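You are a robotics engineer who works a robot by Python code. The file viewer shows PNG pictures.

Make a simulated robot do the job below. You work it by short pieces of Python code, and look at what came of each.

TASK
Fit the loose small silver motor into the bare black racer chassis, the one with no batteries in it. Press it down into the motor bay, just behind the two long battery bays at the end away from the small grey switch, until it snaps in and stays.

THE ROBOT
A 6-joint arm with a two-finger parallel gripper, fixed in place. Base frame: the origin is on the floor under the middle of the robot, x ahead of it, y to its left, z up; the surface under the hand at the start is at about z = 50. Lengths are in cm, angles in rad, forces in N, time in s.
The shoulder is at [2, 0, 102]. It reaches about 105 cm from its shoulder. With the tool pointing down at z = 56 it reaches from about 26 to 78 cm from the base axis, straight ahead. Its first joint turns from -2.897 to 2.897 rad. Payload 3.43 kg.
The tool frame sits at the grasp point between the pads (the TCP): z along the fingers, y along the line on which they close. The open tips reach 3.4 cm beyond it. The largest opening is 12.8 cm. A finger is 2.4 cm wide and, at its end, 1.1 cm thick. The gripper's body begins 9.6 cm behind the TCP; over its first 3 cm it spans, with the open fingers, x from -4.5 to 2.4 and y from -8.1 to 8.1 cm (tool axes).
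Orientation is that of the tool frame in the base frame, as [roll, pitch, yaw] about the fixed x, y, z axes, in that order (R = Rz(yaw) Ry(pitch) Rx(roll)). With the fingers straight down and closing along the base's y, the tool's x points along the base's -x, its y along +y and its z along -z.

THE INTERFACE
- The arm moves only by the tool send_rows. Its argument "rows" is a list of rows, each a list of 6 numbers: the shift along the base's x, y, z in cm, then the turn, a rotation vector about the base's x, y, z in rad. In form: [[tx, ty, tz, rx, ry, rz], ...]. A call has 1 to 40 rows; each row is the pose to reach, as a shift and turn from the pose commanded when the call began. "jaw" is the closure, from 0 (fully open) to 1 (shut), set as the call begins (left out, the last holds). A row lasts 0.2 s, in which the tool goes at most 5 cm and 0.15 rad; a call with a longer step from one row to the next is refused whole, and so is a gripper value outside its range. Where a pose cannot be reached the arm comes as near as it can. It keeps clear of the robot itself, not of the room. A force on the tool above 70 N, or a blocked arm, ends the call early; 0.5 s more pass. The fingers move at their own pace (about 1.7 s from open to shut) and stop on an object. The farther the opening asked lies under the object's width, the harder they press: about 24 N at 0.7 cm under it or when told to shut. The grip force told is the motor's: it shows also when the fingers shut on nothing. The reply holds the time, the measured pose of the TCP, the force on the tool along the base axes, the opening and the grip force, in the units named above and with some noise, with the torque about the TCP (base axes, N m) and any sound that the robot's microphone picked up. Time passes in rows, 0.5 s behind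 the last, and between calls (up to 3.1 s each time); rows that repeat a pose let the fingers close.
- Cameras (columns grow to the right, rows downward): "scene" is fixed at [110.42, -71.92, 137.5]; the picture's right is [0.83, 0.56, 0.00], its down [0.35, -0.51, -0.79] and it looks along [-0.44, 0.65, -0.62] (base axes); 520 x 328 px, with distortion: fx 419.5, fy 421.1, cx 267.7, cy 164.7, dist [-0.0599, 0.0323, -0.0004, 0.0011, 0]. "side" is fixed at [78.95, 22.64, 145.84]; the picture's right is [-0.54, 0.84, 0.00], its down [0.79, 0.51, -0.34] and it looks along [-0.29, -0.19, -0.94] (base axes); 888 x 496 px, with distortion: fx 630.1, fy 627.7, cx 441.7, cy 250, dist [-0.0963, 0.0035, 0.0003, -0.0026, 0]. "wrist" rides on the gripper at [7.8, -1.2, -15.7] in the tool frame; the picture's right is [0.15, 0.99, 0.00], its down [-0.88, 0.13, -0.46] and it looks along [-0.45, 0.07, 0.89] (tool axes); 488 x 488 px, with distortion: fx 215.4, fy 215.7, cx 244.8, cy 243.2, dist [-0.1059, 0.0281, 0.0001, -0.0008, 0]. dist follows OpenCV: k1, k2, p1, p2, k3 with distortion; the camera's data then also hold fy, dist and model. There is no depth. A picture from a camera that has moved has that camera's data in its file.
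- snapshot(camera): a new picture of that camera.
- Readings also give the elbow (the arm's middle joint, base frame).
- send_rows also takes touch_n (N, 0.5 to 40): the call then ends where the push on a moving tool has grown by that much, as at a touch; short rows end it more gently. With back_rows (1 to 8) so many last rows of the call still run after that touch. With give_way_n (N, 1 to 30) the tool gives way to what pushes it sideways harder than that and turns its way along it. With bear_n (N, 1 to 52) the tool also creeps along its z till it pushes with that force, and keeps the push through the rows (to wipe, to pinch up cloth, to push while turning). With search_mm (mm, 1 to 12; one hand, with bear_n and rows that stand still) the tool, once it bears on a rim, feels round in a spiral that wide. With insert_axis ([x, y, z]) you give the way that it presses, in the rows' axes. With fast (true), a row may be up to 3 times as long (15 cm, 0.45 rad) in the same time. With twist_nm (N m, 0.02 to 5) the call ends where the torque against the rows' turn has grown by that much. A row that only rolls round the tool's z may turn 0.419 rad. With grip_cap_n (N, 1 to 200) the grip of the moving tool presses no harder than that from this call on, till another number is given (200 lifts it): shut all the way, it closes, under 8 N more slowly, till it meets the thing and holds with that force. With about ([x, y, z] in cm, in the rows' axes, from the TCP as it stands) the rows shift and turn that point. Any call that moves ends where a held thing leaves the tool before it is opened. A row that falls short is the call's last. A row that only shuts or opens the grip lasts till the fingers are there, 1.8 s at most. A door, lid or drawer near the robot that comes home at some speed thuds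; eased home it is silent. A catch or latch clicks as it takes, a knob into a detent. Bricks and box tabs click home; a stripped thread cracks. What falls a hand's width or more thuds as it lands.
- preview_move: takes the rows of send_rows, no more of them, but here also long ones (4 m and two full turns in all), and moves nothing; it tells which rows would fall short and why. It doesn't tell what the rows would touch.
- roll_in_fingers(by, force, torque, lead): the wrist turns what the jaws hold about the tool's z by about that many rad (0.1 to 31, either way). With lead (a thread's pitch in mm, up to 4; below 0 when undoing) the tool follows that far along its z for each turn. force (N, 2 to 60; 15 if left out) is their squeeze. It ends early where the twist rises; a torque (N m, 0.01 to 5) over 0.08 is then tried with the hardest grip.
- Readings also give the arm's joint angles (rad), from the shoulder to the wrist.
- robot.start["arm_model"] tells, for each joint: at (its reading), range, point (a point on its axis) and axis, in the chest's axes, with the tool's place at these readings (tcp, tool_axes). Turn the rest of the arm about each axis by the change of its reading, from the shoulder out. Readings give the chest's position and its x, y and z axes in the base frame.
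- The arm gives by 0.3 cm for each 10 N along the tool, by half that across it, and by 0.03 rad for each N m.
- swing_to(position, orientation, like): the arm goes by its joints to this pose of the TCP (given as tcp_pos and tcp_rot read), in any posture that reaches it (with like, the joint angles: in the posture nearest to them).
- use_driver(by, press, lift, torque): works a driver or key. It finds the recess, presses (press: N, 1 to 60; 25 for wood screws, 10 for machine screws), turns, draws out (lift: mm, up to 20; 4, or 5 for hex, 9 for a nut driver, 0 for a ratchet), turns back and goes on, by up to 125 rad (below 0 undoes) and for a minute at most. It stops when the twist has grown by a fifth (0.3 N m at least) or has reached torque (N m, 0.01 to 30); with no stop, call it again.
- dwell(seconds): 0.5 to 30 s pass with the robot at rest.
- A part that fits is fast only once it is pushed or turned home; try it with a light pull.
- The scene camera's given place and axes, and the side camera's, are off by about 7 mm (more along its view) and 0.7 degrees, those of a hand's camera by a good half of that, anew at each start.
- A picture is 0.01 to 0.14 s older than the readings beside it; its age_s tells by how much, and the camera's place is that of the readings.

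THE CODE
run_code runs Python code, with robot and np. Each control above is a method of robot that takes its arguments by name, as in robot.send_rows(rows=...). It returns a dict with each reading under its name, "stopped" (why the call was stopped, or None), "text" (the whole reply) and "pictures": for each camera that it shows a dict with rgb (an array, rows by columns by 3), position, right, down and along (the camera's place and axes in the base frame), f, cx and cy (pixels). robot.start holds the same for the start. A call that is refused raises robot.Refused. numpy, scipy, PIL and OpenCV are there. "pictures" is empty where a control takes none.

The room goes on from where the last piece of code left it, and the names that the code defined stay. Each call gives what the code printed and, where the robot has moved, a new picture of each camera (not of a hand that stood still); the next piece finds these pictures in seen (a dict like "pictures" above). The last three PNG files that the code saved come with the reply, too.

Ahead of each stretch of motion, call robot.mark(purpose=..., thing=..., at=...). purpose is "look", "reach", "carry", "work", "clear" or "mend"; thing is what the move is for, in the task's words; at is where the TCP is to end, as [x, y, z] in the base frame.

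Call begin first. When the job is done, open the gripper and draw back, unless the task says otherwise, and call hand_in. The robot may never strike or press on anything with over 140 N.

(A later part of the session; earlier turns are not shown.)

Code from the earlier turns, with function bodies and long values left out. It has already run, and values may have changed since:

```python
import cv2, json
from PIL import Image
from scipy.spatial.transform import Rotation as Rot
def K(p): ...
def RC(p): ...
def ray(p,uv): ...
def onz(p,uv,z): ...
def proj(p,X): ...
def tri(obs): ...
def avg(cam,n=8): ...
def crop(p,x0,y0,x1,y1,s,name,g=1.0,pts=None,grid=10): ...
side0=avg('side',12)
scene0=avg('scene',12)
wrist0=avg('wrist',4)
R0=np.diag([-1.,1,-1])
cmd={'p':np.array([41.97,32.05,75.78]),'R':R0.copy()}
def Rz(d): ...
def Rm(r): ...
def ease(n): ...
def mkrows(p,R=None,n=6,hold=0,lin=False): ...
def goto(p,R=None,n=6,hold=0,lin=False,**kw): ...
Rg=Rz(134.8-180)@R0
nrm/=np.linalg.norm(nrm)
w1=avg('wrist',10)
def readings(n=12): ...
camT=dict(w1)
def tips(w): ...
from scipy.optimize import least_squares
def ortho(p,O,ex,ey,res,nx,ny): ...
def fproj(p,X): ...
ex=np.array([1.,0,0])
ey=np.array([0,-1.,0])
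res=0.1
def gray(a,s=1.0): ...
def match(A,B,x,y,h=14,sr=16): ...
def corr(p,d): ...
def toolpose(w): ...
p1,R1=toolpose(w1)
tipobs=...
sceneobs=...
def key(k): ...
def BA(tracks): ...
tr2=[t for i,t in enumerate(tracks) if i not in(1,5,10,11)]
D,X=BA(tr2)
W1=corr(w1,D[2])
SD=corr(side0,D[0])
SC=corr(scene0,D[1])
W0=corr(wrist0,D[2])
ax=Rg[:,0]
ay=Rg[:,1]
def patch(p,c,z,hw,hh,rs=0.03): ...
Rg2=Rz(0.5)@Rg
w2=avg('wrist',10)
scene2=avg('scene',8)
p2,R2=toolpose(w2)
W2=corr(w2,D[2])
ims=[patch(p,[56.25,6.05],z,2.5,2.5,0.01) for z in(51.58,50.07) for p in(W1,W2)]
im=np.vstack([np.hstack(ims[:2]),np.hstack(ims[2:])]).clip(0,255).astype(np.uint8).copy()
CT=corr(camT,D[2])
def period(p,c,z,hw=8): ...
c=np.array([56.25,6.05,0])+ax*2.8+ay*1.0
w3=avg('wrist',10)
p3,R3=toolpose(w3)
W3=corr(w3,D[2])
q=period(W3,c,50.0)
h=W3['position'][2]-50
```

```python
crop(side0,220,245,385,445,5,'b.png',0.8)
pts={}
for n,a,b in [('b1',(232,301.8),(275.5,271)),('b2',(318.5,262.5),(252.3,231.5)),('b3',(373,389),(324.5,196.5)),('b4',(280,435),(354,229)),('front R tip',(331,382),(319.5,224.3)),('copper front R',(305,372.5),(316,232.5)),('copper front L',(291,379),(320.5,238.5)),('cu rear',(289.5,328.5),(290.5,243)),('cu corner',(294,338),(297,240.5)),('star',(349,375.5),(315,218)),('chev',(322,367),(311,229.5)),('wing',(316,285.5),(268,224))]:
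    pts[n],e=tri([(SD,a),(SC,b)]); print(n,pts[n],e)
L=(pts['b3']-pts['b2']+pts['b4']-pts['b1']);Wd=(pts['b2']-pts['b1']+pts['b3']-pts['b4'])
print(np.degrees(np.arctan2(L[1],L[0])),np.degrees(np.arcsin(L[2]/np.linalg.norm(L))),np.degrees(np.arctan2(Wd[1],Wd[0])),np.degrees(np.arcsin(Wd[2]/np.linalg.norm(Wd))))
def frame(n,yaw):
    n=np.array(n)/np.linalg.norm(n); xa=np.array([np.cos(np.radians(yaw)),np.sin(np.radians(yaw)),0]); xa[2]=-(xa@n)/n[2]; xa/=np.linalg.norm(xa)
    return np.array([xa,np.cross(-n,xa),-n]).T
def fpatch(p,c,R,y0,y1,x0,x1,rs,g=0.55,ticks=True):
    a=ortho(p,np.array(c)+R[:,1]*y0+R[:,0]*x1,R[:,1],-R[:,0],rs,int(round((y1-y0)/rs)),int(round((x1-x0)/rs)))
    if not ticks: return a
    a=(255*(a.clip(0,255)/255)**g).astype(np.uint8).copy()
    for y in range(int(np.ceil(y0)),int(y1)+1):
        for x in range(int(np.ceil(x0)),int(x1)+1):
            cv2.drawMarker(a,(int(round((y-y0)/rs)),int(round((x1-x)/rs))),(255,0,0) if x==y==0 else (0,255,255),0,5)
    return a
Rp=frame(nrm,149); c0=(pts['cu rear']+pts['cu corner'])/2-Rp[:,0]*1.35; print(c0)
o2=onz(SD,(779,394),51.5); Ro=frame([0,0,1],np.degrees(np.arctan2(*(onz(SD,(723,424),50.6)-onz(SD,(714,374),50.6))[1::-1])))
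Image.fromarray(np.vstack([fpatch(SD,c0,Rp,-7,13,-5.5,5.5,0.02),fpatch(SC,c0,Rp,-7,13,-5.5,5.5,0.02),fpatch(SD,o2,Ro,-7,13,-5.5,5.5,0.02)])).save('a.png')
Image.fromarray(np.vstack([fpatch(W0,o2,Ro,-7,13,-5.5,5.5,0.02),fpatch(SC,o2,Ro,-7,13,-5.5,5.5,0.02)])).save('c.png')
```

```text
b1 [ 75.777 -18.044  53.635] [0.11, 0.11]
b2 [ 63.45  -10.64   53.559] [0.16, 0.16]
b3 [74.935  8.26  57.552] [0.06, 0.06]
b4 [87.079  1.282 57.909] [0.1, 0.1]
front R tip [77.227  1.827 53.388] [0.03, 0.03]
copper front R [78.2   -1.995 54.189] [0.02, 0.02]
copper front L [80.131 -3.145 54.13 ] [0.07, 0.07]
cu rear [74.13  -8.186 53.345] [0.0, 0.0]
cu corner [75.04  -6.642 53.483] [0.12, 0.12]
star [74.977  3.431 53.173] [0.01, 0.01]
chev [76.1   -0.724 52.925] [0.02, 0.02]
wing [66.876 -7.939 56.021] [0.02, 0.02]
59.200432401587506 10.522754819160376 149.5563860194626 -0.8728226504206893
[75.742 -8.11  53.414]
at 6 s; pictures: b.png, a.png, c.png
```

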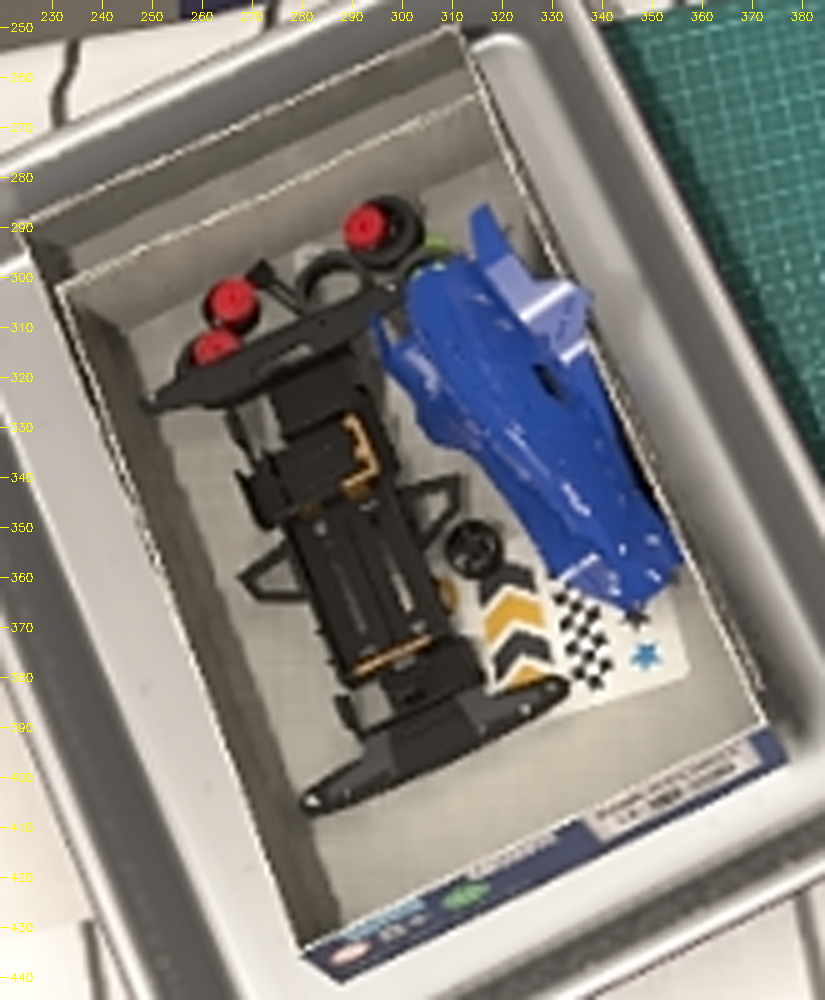

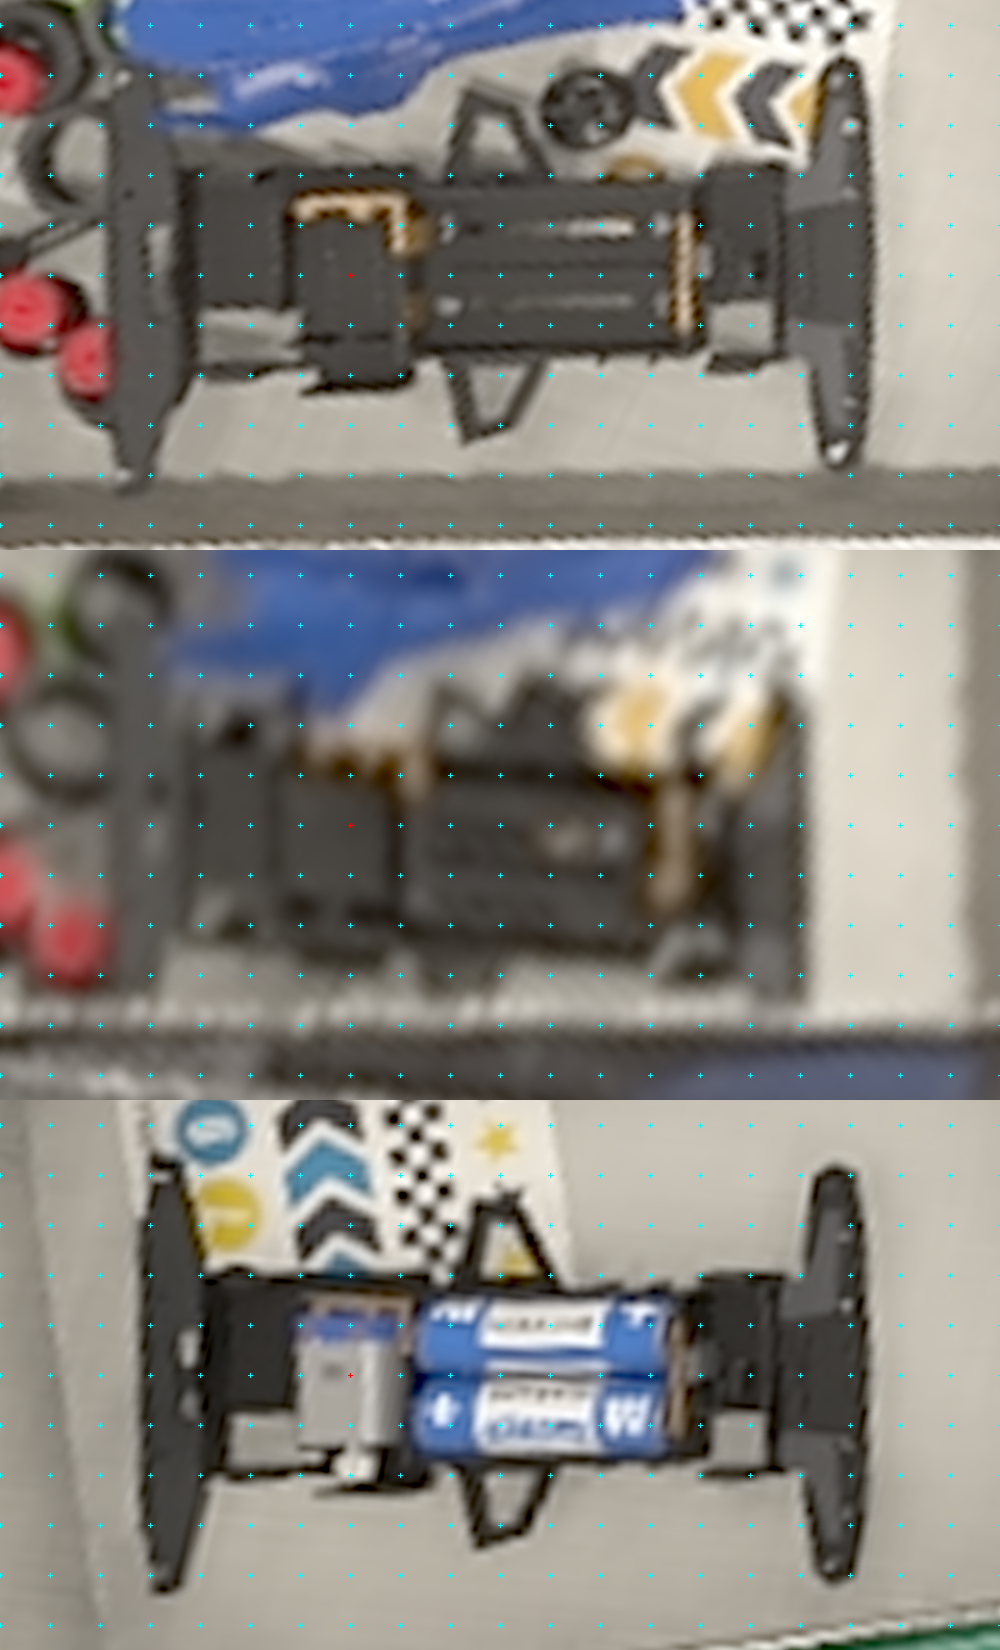

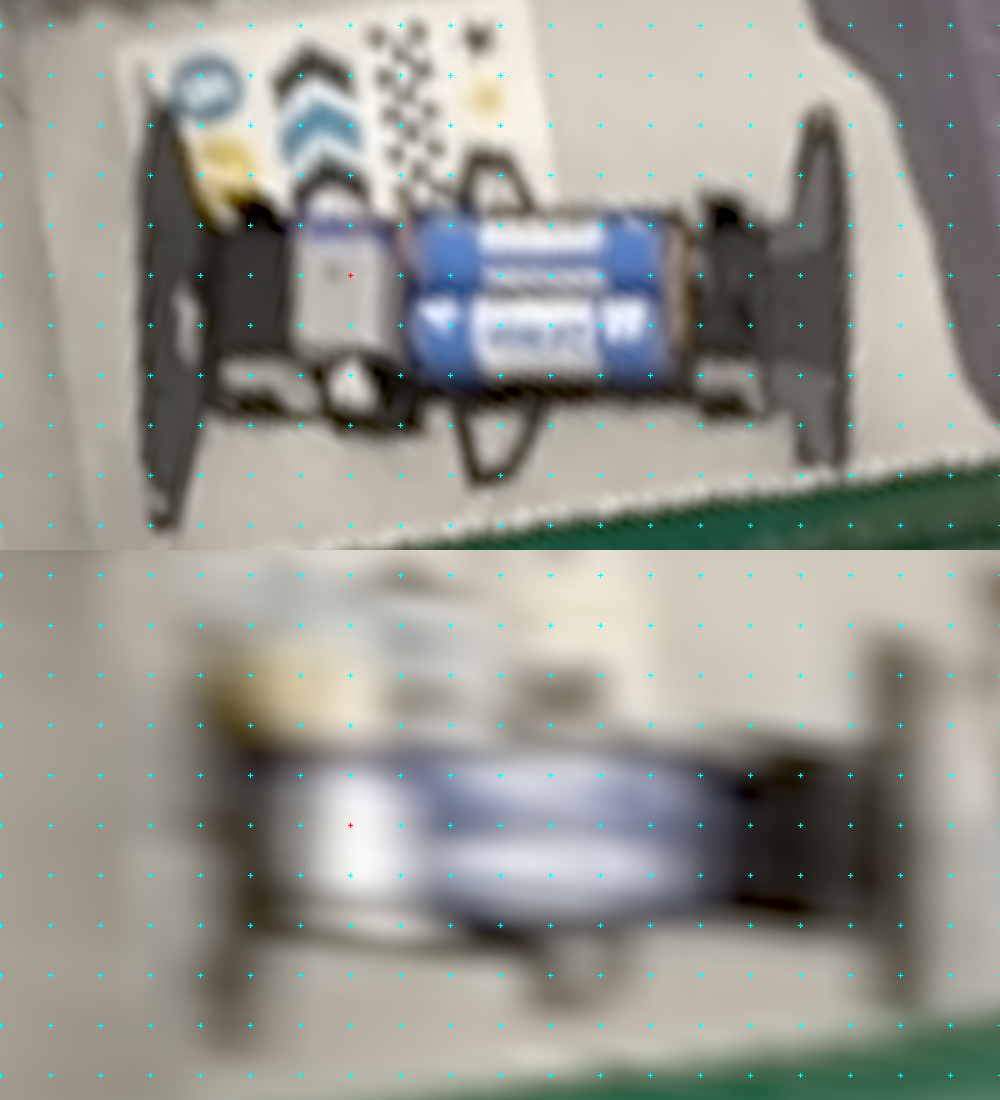

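```python
def nfrom(pitch,roll=0,yaw=150.3):
    f=np.radians(yaw-90); a=np.radians(yaw)
    n=np.array([0,0,1.])-np.tan(np.radians(pitch))*np.array([np.cos(f),np.sin(f),0])-np.tan(np.radians(roll))*np.array([np.cos(a),np.sin(a),0]); return n/np.linalg.norm(n)
nrm=nfrom(10.0); Rp=frame(nrm,150.3)
P0=cmd['p'].copy(); P3=c0+nrm*11.5; d=P3-P0
P1=P0+[0,0,11]; P2=P3-0.5*np.array([d[0],d[1],0])+[0,0,1.5]
w=Rot.from_matrix(Rp@cmd['R'].T).as_rotvec(); rows=[]
for s in ease(14):
    B=(1-s)**3*P0+3*s*(1-s)**2*P1+3*s*s*(1-s)*P2+s**3*P3; u=np.clip((s-0.08)/0.92,0,1)
    rows.append([float(x) for x in list(B-P0)+list(w*u)])
print(np.array(rows)[:,:3]+P0)
robot.mark(purpose='carry',thing='small silver motor',at=[float(x) for x in P3])
r4=robot.send_rows(rows=rows); cmd['p']=P3;cmd['R']=Rp; print(r4['text'])
w4=avg('wrist',24); p4,R4=toolpose(w4); print(p4,P3); W4=corr(w4,D[2]); scene4=avg('scene',10)
crop(w4,180,150,330,260,8,'a.png',0.5)
Image.fromarray(np.vstack([fpatch(SD,c0,Rp,-7,13,-5.5,5.5,0.02),fpatch(W4,c0,Rp,-7,13,-5.5,5.5,0.02)])).save('b.png')
```

```text
[[56.294  6.026 54.491]
 [56.371  5.959 55.756]
 [56.659  5.712 57.516]
 [57.305  5.157 59.461]
 [58.413  4.203 61.319]
 [60.016  2.826 62.891]
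 [62.058  1.07  64.065]
 [64.415 -0.956 64.815]
 [66.907 -3.098 65.182]
 [69.334 -5.185 65.255]
 [71.498 -7.046 65.145]
 [73.22  -8.526 64.962]
 [74.349 -9.497 64.803]
 [74.753 -9.844 64.739]]
time: 9.5
tcp_pos: [74.71, -9.78, 64.96]
tcp_rot: [2.971, 0.004, 2.625]
contact_force: [-0.1, 0.2, -0.6]
ft_torque: [-0.03, -0.01, -0.01]
gripper_width: 1.9
grip_force: 18.8
joint angles: [0.188, 1.199, 0.0, 1.075, 0.222, 0.82, 0.182]
elbow: [39.97, -7.18, 112.8]
joints allow a turn about the tool's z of: [2.793, -3.142]
chest position: [0.07, -0.11, 101.86]
chest axes: [[1.0, 0.0, -0.0006], [0.0, 1.0, 0.0], [0.0006, 0.0, 1.0]]
[74.73  -9.797 64.869] [74.753 -9.844 64.739]
at 10 s; pictures: scene, wrist, side, a.png, b.png
```

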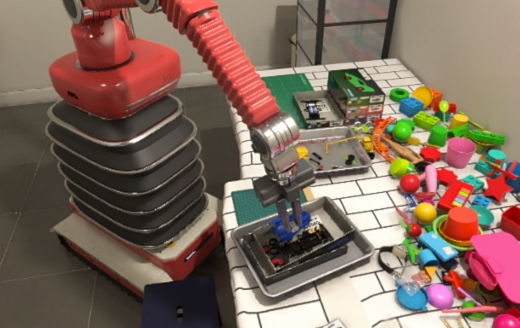

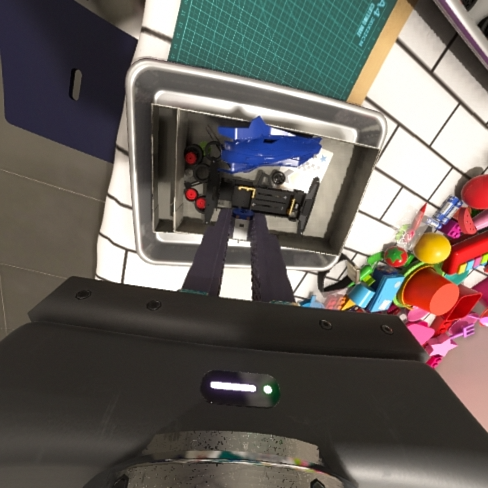

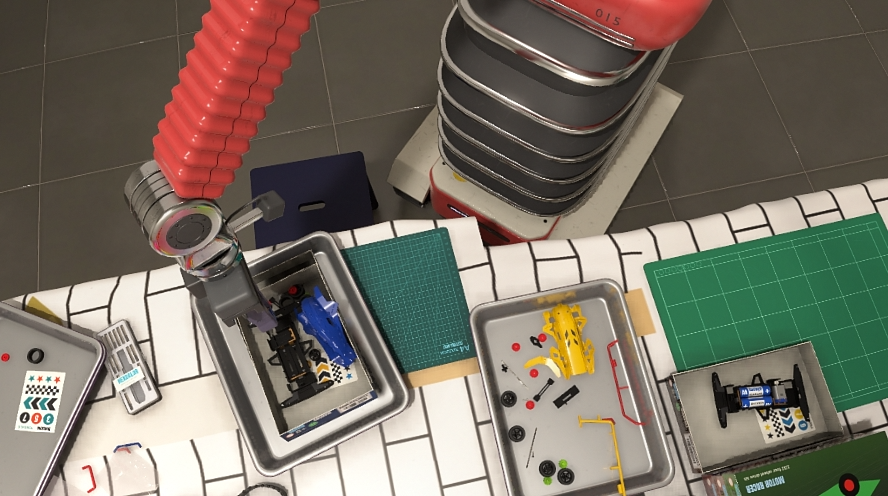

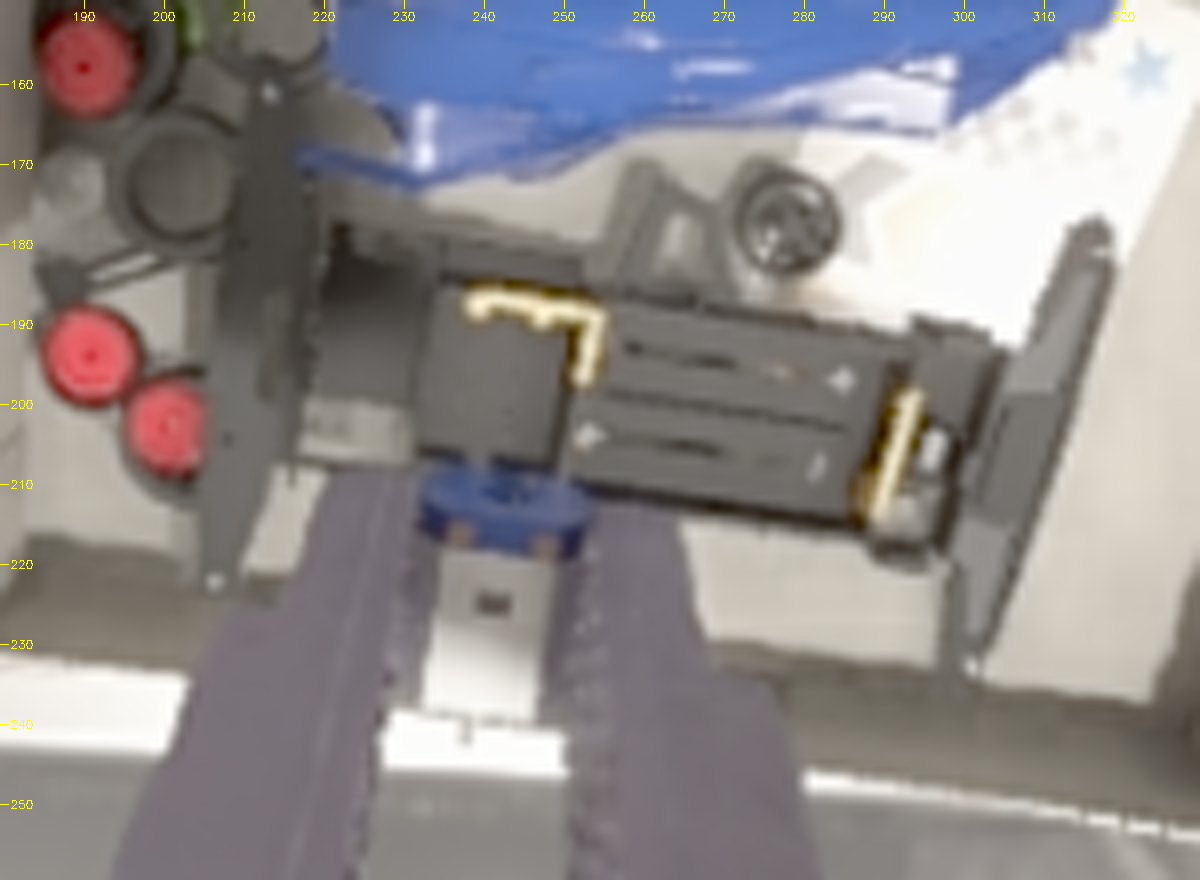

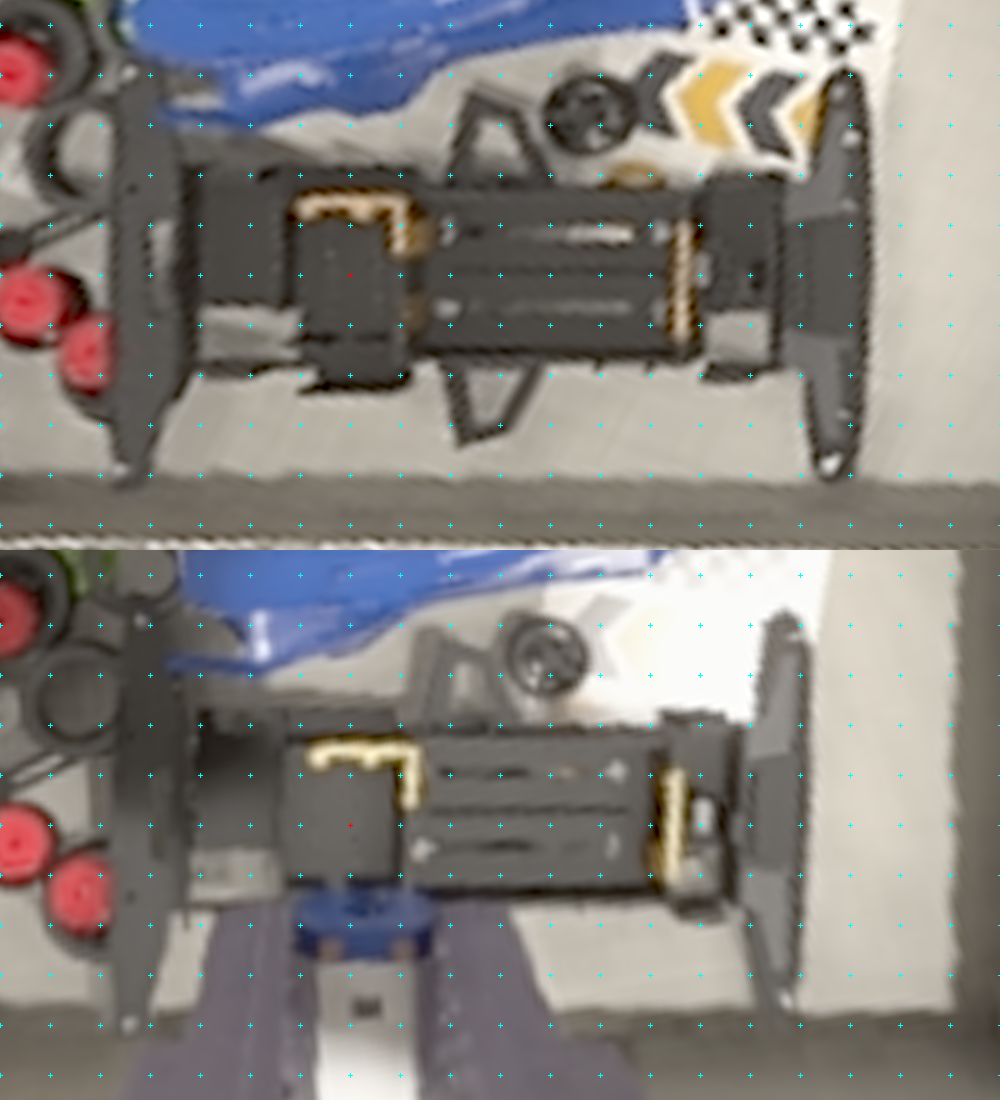

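```python
def stretch(a,lo,hi): return np.clip((a-lo)/(hi-lo),0,1)*255
def crop2(p,x0,y0,x1,y1,s,name,lo=0,hi=90,pts=None,grid=5):
    q=dict(p); q['rgbf']=stretch(p['rgbf'],lo,hi); crop(q,x0,y0,x1,y1,s,name,1.0,pts,grid)
crop2(w4,215,170,270,220,18,'a.png',0,90)
crop2(side0,258,314,308,360,20,'b.png',0,70)
crop2(scene0,278,232,312,260,28,'c.png',0,60)
```

```text
at 10 s; pictures: a.png, b.png, c.png
```

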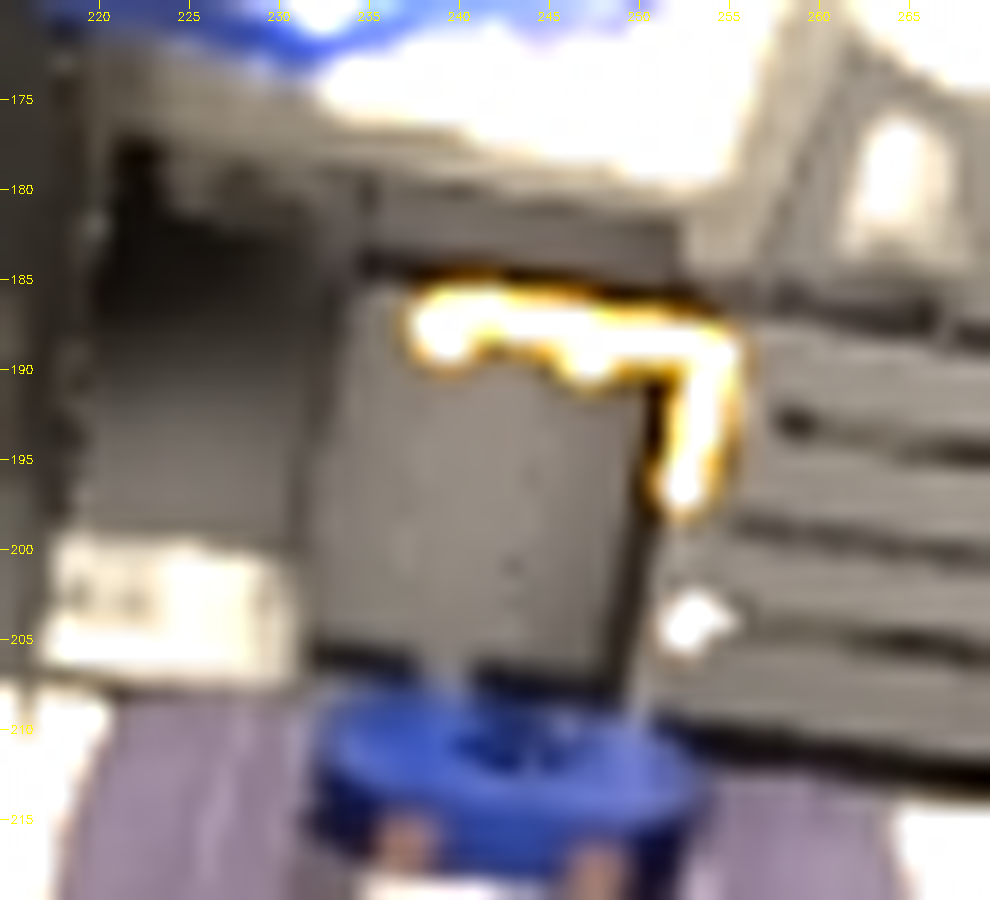

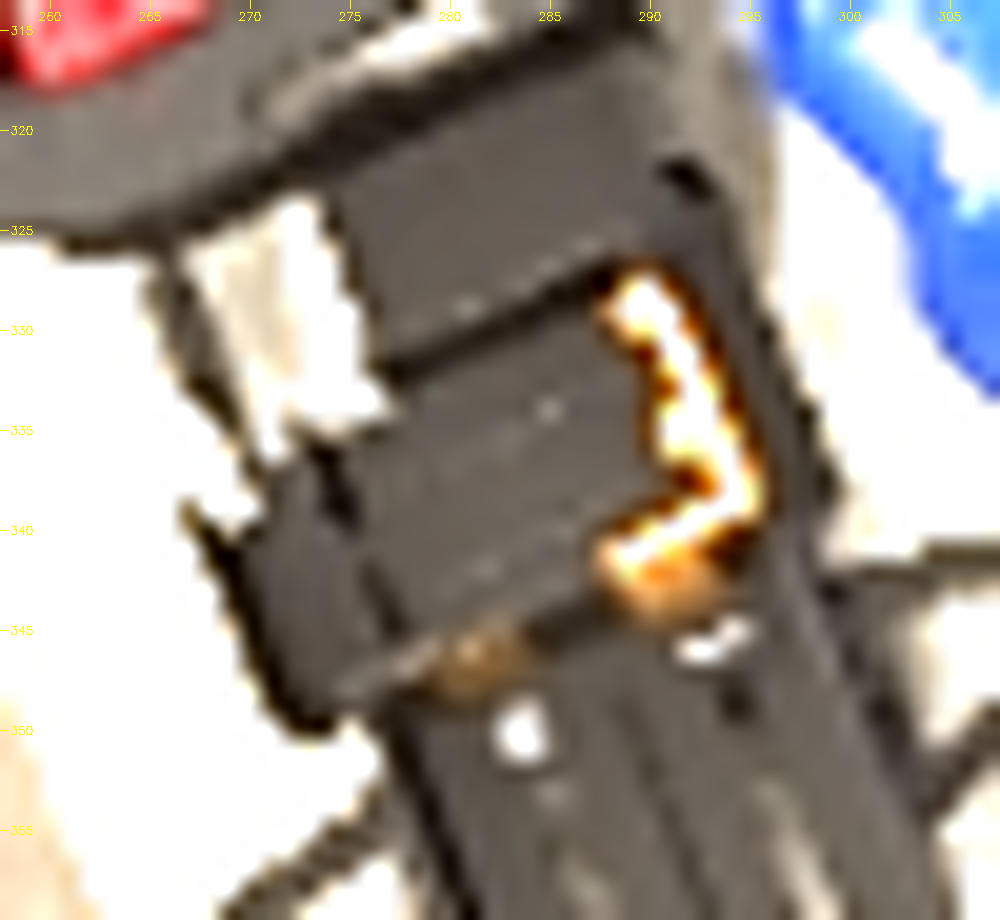

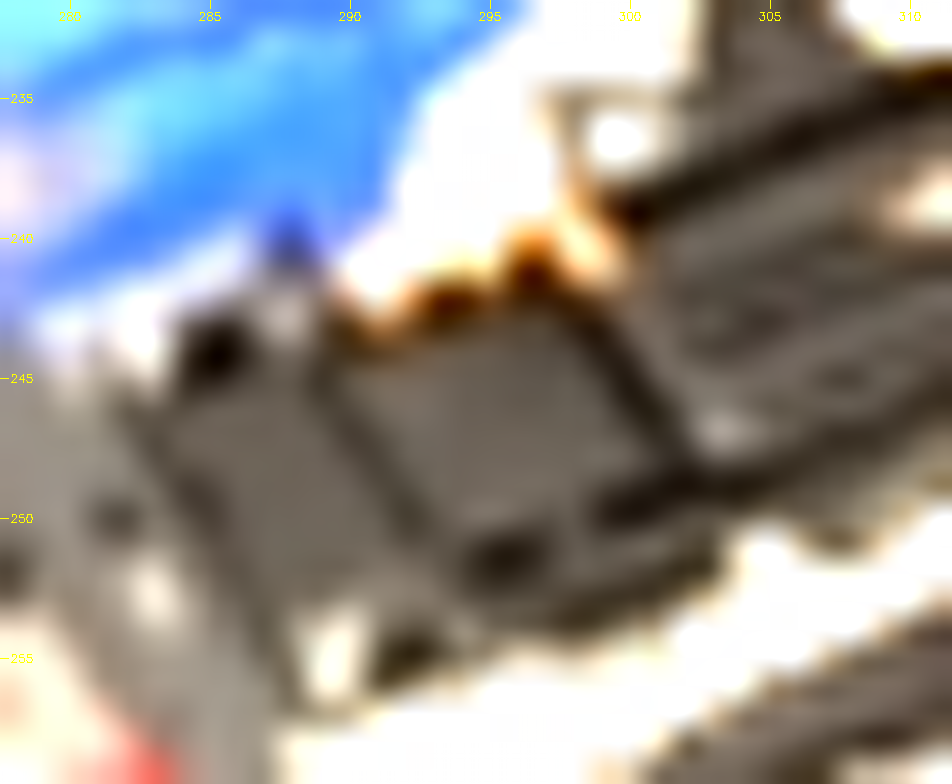

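```python
O2=np.array([45,25,49.8])
oS=ortho(SD,O2,ex,ey,res,650,600); oC=ortho(SC,O2,ex,ey,res,650,600); o4=ortho(W4,O2,ex,ey,res,650,600)
Image.fromarray(np.hstack([oS,o4,oC]).clip(0,255).astype(np.uint8)).save('a.png')
def ls(p,c,R,y0,y1,x0,x1,rs,lo,hi):
    a=stretch(fpatch(p,c,R,y0,y1,x0,x1,rs,ticks=False),lo,hi).astype(np.uint8).copy()
    for y in range(int(np.ceil(y0)),int(y1)+1):
        for x in range(int(np.ceil(x0)),int(x1)+1):
            cv2.drawMarker(a,(int(round((y-y0)/rs)),int(round((x1-x)/rs))),(255,0,0) if x==y==0 else (0,255,255),0,5)
    return a
crop(side0,243,283,343,413,9,'b.png',0.5,grid=5)
crop(w4,195,150,330,240,9,'c.png',0.5,grid=5)
```

```text
at 10 s; pictures: a.png, b.png, c.png
```

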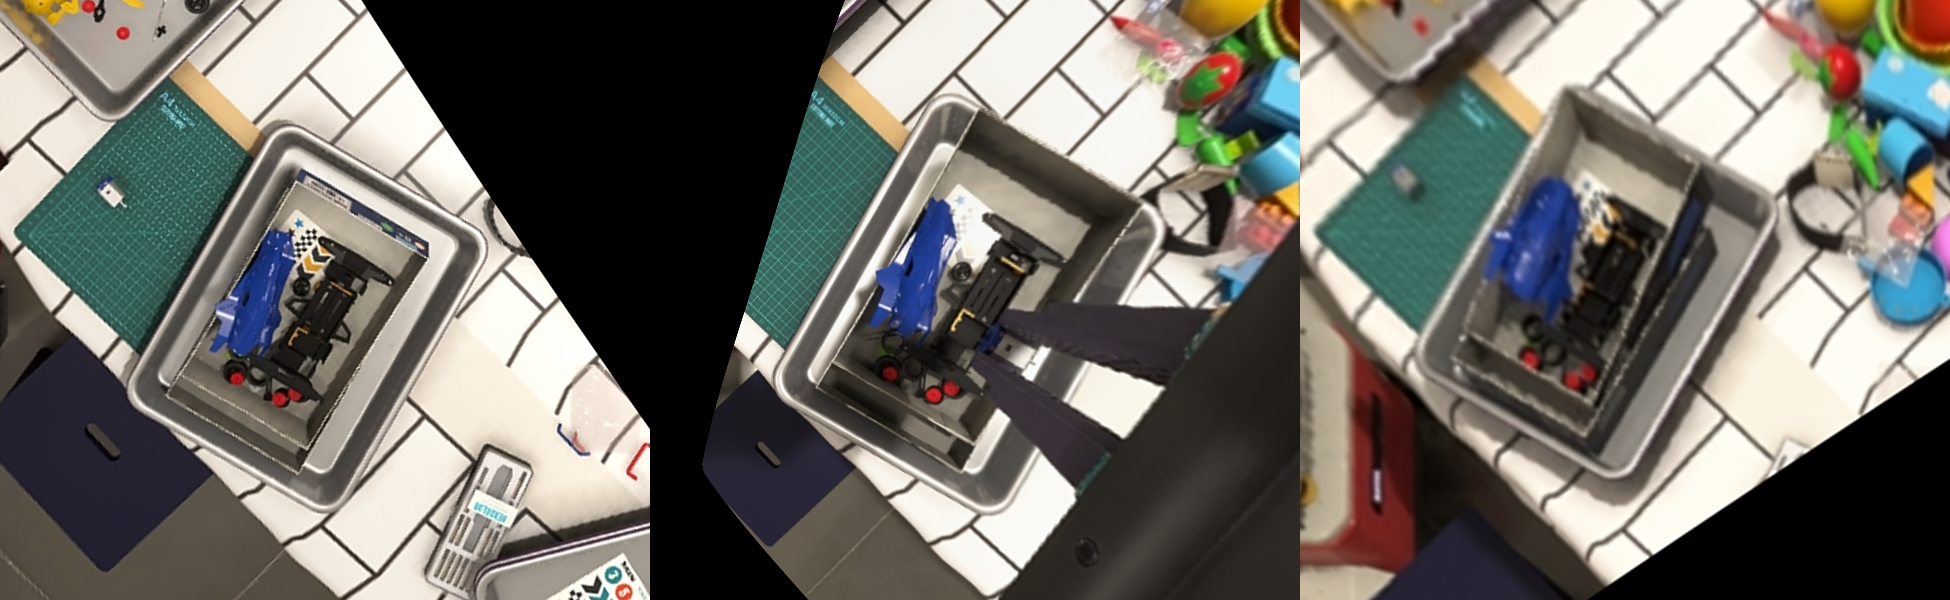

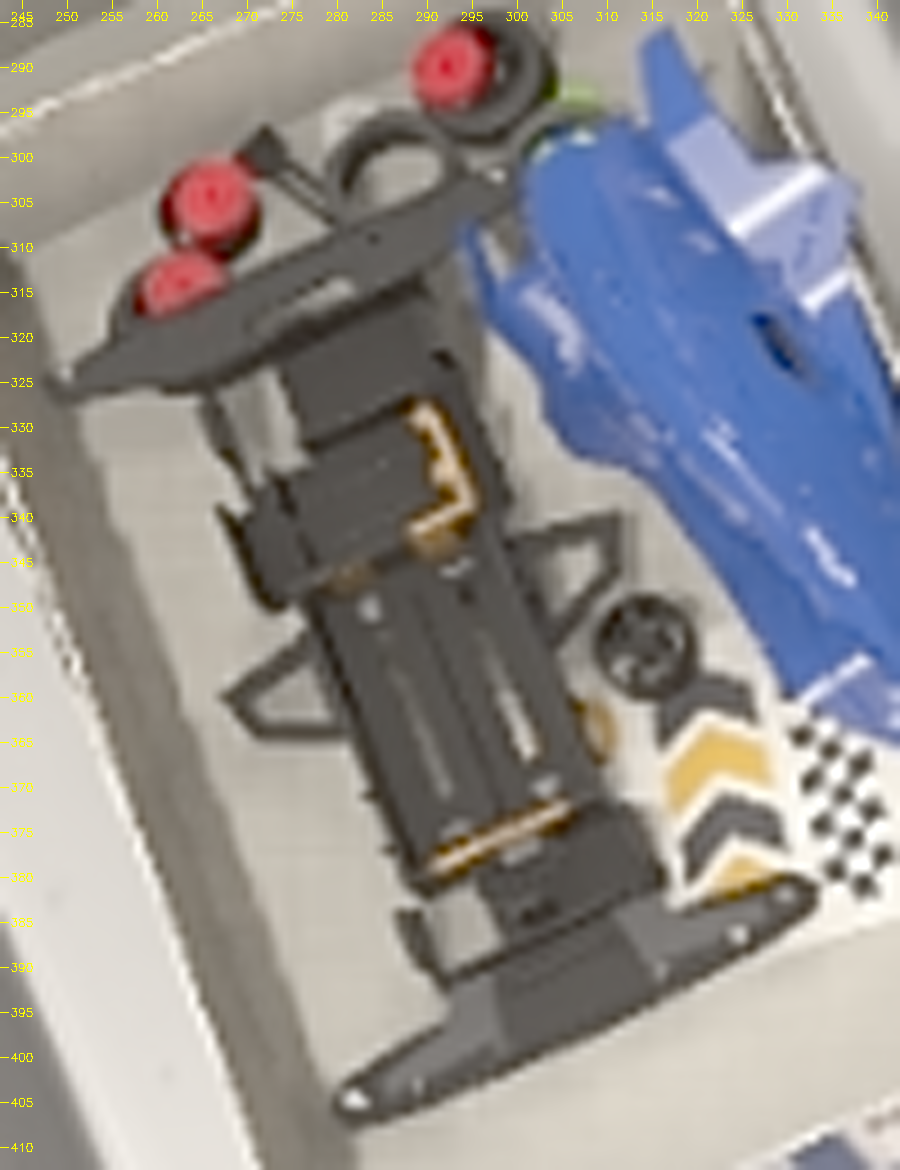

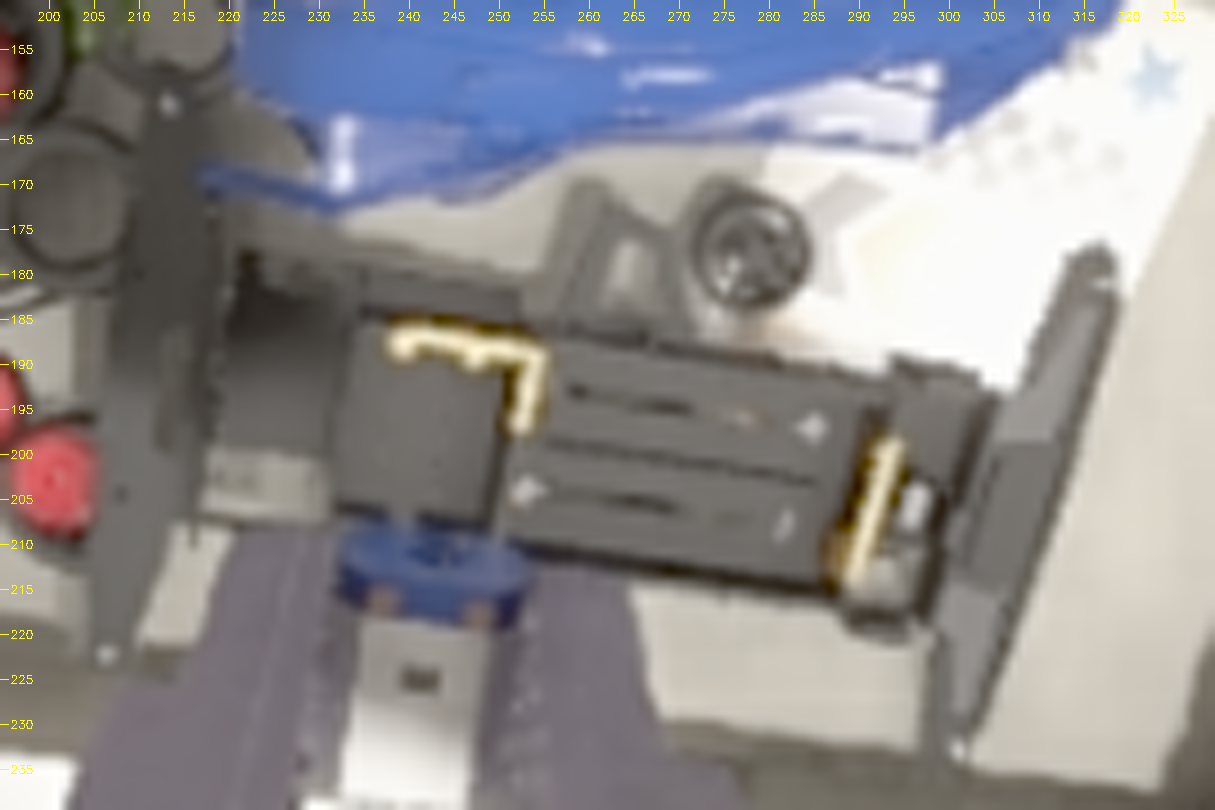

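```python
views={'side':side0,'scene':scene0,'w0':wrist0,'w1':w1,'w2':w2,'w3':w3,'w4':w4}
cur={'side':SD,'scene':SC,'w0':W0,'w1':W1,'w2':W2,'w3':W3,'w4':W4}
def automatch(c,R,ks,h=1.4,sr=0.4,rs=0.05,ref='side',thr=0.8):
    H=h+sr+1; n=int(round(H/rs))
    def g(k):
        a=np.log(fpatch(cur[k],c,R,-H,H,-H,H,rs,ticks=False).clip(1,255).mean(2)+20).astype(np.float32)
        return cv2.GaussianBlur(a,(0,0),2)-cv2.GaussianBlur(a,(0,0),12)
    A=g(ref); ob={ref:fproj(cur[ref],np.array(c))[0]}
    for k in ks:
        m,cc=match(A,g(k),n,n,int(h/rs),int(sr/rs))
        if cc>thr: ob[k]=fproj(cur[k],np.array(c)+R[:,1]*(m[0]-n)*rs-R[:,0]*(m[1]-n)*rs)[0]
    return (np.array(c,float),ob)
T3=[]
for t,x in zip(tr2,X):
    q=automatch(x,R0,['scene','w0','w1','w2','w3','w4'])
    if len(q[1])>1:T3.append(q)
for x,y,z in [(279,118,49.8),(372,127,49.8),(400,162,49.8),(433,124,49.8),(359,27,49.8),(188,462,49.7),(269,540,49.7),(297,561,49.7),(381,436,49.8),(409,402,49.8),(176,113,50.05),(167,100,50.05),(130,200,50.05),(115,280,50.05),(165,160,50.05),(130,325,50.05),(456,318,49.8),(510,326,49.8),(477,296,49.8),(105,140,50.05),(60,220,50.05)]:
    c=O2+x*res*ex+y*res*ey; c[2]=z; q=automatch(c,R0,['scene','w0','w1','w2','w3','w4'],thr=0.75); print((x,y),list(q[1]))
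    if len(q[1])>1:T3.append(q)
man={'RR':((297.7,302.1),(213.3,161.0)),'RL':((249.9,324.2),(206.4,222.1)),'FL':((281.9,404.6),(301.1,232.7)),'FR':((329.8,381.8),(317.0,180.6)),
'plusRear':((283.6,350.1),(253.0,204.0)),'plusFront':((303.1,369.8),(284.7,196.9)),'minusFront':((293.2,374.4),(281.8,207.7)),'red1':((292.0,290.0),(190.0,157.8)),'red2':((266.0,304.2),(190.8,193.9)),'red3':((262.8,314.2),(200.3,202.7)),
'star':((349.0,375.4),(322.7,158.1)),'cuA':((289.3,329.0),(239.3,188.0)),'cuB':((291.8,335.0),(247.2,189.0)),'cuC':((294.3,338.3),(254.0,189.0)),'cuD':((288.7,341.3),(252.4,196.3)),'wheel':((314.2,354.0),(278,177.2))}
names={}
for n,(a,b) in man.items():
    names[n]=len(T3); T3.append((tri([(SD,a),(W4,b)])[0],{'side':np.array(a),'w4':np.array(b)}))
def BA2(tracks):
    wk=[k for k in views if k[0]=='w']; nc=18+6*len(wk)
    idx={k:[i for i,t in enumerate(tracks) if k in t[1]] for k in views}; obs={k:np.array([tracks[i][1][k] for i in idx[k]]) for k in views}
    def cams(x):
        D=x[:nc].reshape(-1,6); return {k:(corr(v,D[key(k)]) if k[0]!='w' else corr(corr(v,D[3+wk.index(k)]),D[2])) for k,v in views.items()}
    def f(x):
        D=x[:nc].reshape(-1,6); X=x[nc:].reshape(-1,3); r=[]; C=cams(x)
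        for k in views:
            if idx[k]: r.append(((fproj(C[k],X[idx[k]])-obs[k])/0.25).ravel())
        r.append(((fproj(corr(camT,D[2]),np.array([a for a,b in tipobs]))-np.array([b for a,b in tipobs]))/1.0).ravel())
        r.append(((fproj(C['scene'],np.array([a for a,b in sceneobs]))-np.array([b for a,b in sceneobs]))/0.5).ravel())
        r.append((D/np.array([[.5,.5,.9,.009,.009,.009]]*2+[[.3,.3,.5,.005,.005,.005]]+[[.08]*3+[.002]*3]*len(wk))).ravel())
        return np.concatenate(r)
    s=least_squares(f,np.r_[D[:3].ravel(),np.zeros(nc-18),np.ravel([t[0] for t in tracks])],loss='soft_l1',x_scale='jac',max_nfev=60)
    print('rms',np.sqrt(np.mean(s.fun**2)),np.abs(s.fun).max())
    return s.x[:nc].reshape(-1,6),s.x[nc:].reshape(-1,3),cams(s.x)
D2,X2,cur=BA2(T3); np.set_printoptions(precision=4); print(D2); np.set_printoptions(precision=3)
for n,i in names.items(): print(n,X2[i],Rp.T@(X2[i]-c0),tri([(cur['side'],man[n][0]),(cur['w4'],man[n][1])])[1])
crop(side0,705,355,820,435,10,'a.png',0.5,grid=5)
crop(wrist0,325,168,410,245,13,'b.png',0.5,grid=5)
```

```text
(279, 118) ['side']
(372, 127) ['side']
(400, 162) ['side']
(433, 124) ['side']
(359, 27) ['side']
(188, 462) ['side', 'w4']
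(269, 540) ['side', 'w4']
(297, 561) ['side', 'w4']
(381, 436) ['side']
(409, 402) ['side', 'scene']
(176, 113) ['side', 'scene', 'w1', 'w2', 'w3', 'w4']
(167, 100) ['side']
(130, 200) ['side']
(115, 280) ['side', 'w0']
(165, 160) ['side']
(130, 325) ['side', 'w0']
(456, 318) ['side']
(510, 326) ['side', 'scene']
(477, 296) ['side', 'scene']
(105, 140) ['side', 'scene', 'w1', 'w2', 'w3']
(60, 220) ['side', 'w0', 'w2', 'w3']
rms 0.7704404185528615 8.942686269721662
[[-0.0649  0.1017  0.1005  0.001   0.0021 -0.0038]
 [ 0.0339  0.0455  0.8924  0.0039  0.0043 -0.0016]
 [ 0.4078  0.2111  0.3392  0.0053  0.0027  0.0049]
 [-0.0188  0.03   -0.0565  0.0016  0.0034  0.0012]
 [ 0.0442 -0.0611 -0.0012 -0.0003  0.0006 -0.0013]
 [-0.0191  0.082   0.0094  0.0003 -0.0016  0.0004]
 [-0.057  -0.0704 -0.0424 -0.0012  0.0006 -0.0005]
 [ 0.0162  0.0043  0.0449 -0.     -0.0008  0.0006]]
RR [70.146 -9.572 53.219] [ 4.136 -4.016 -0.51 ] [0.0, 0.0]
RL [ 76.901 -13.664  53.087] [-3.758 -4.243 -0.416] [0.02, 0.02]
FL [83.739 -2.04  53.923] [-3.939  9.182  1.101] [0.02, 0.02]
FR [77.266  1.83  53.886] [3.601 9.329 1.165] [0.0, 0.0]
plusRear [77.233 -7.001 52.854] [-0.746  1.579  0.846] [0.01, 0.01]
plusFront [77.984 -2.697 53.08 ] [0.735 5.666 1.338] [0.01, 0.01]
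minusFront [79.323 -3.511 53.05 ] [-0.832  5.618  1.36 ] [0.02, 0.02]
red1 [ 68.909 -12.075  51.589] [ 3.971 -7.043  0.611] [0.01, 0.01]
red2 [ 72.971 -14.028  51.743] [-0.525 -6.705  0.514] [0.01, 0.01]
red3 [ 74.517 -13.416  51.869] [-1.564 -5.405  0.615] [0.01, 0.01]
star [74.961  3.485 53.217] [6.424 9.503 1.875] [0.0, 0.0]
cuA [74.231 -7.941 53.738] [ 1.396 -0.536 -0.424] [0.01, 0.01]
cuB [74.752 -7.073 53.719] [ 1.373  0.456 -0.23 ] [0.0, 0.0]
cuC [74.963 -6.32  54.136] [ 1.564  1.276 -0.509] [0.0, 0.0]
cuD [75.79  -6.804 54.005] [ 0.605  1.243 -0.382] [0.02, 0.02]
wheel [75.167 -2.761 52.903] [3.15  4.205 1.26 ] [0.02, 0.02]
at 10 s; pictures: a.png, b.png
```

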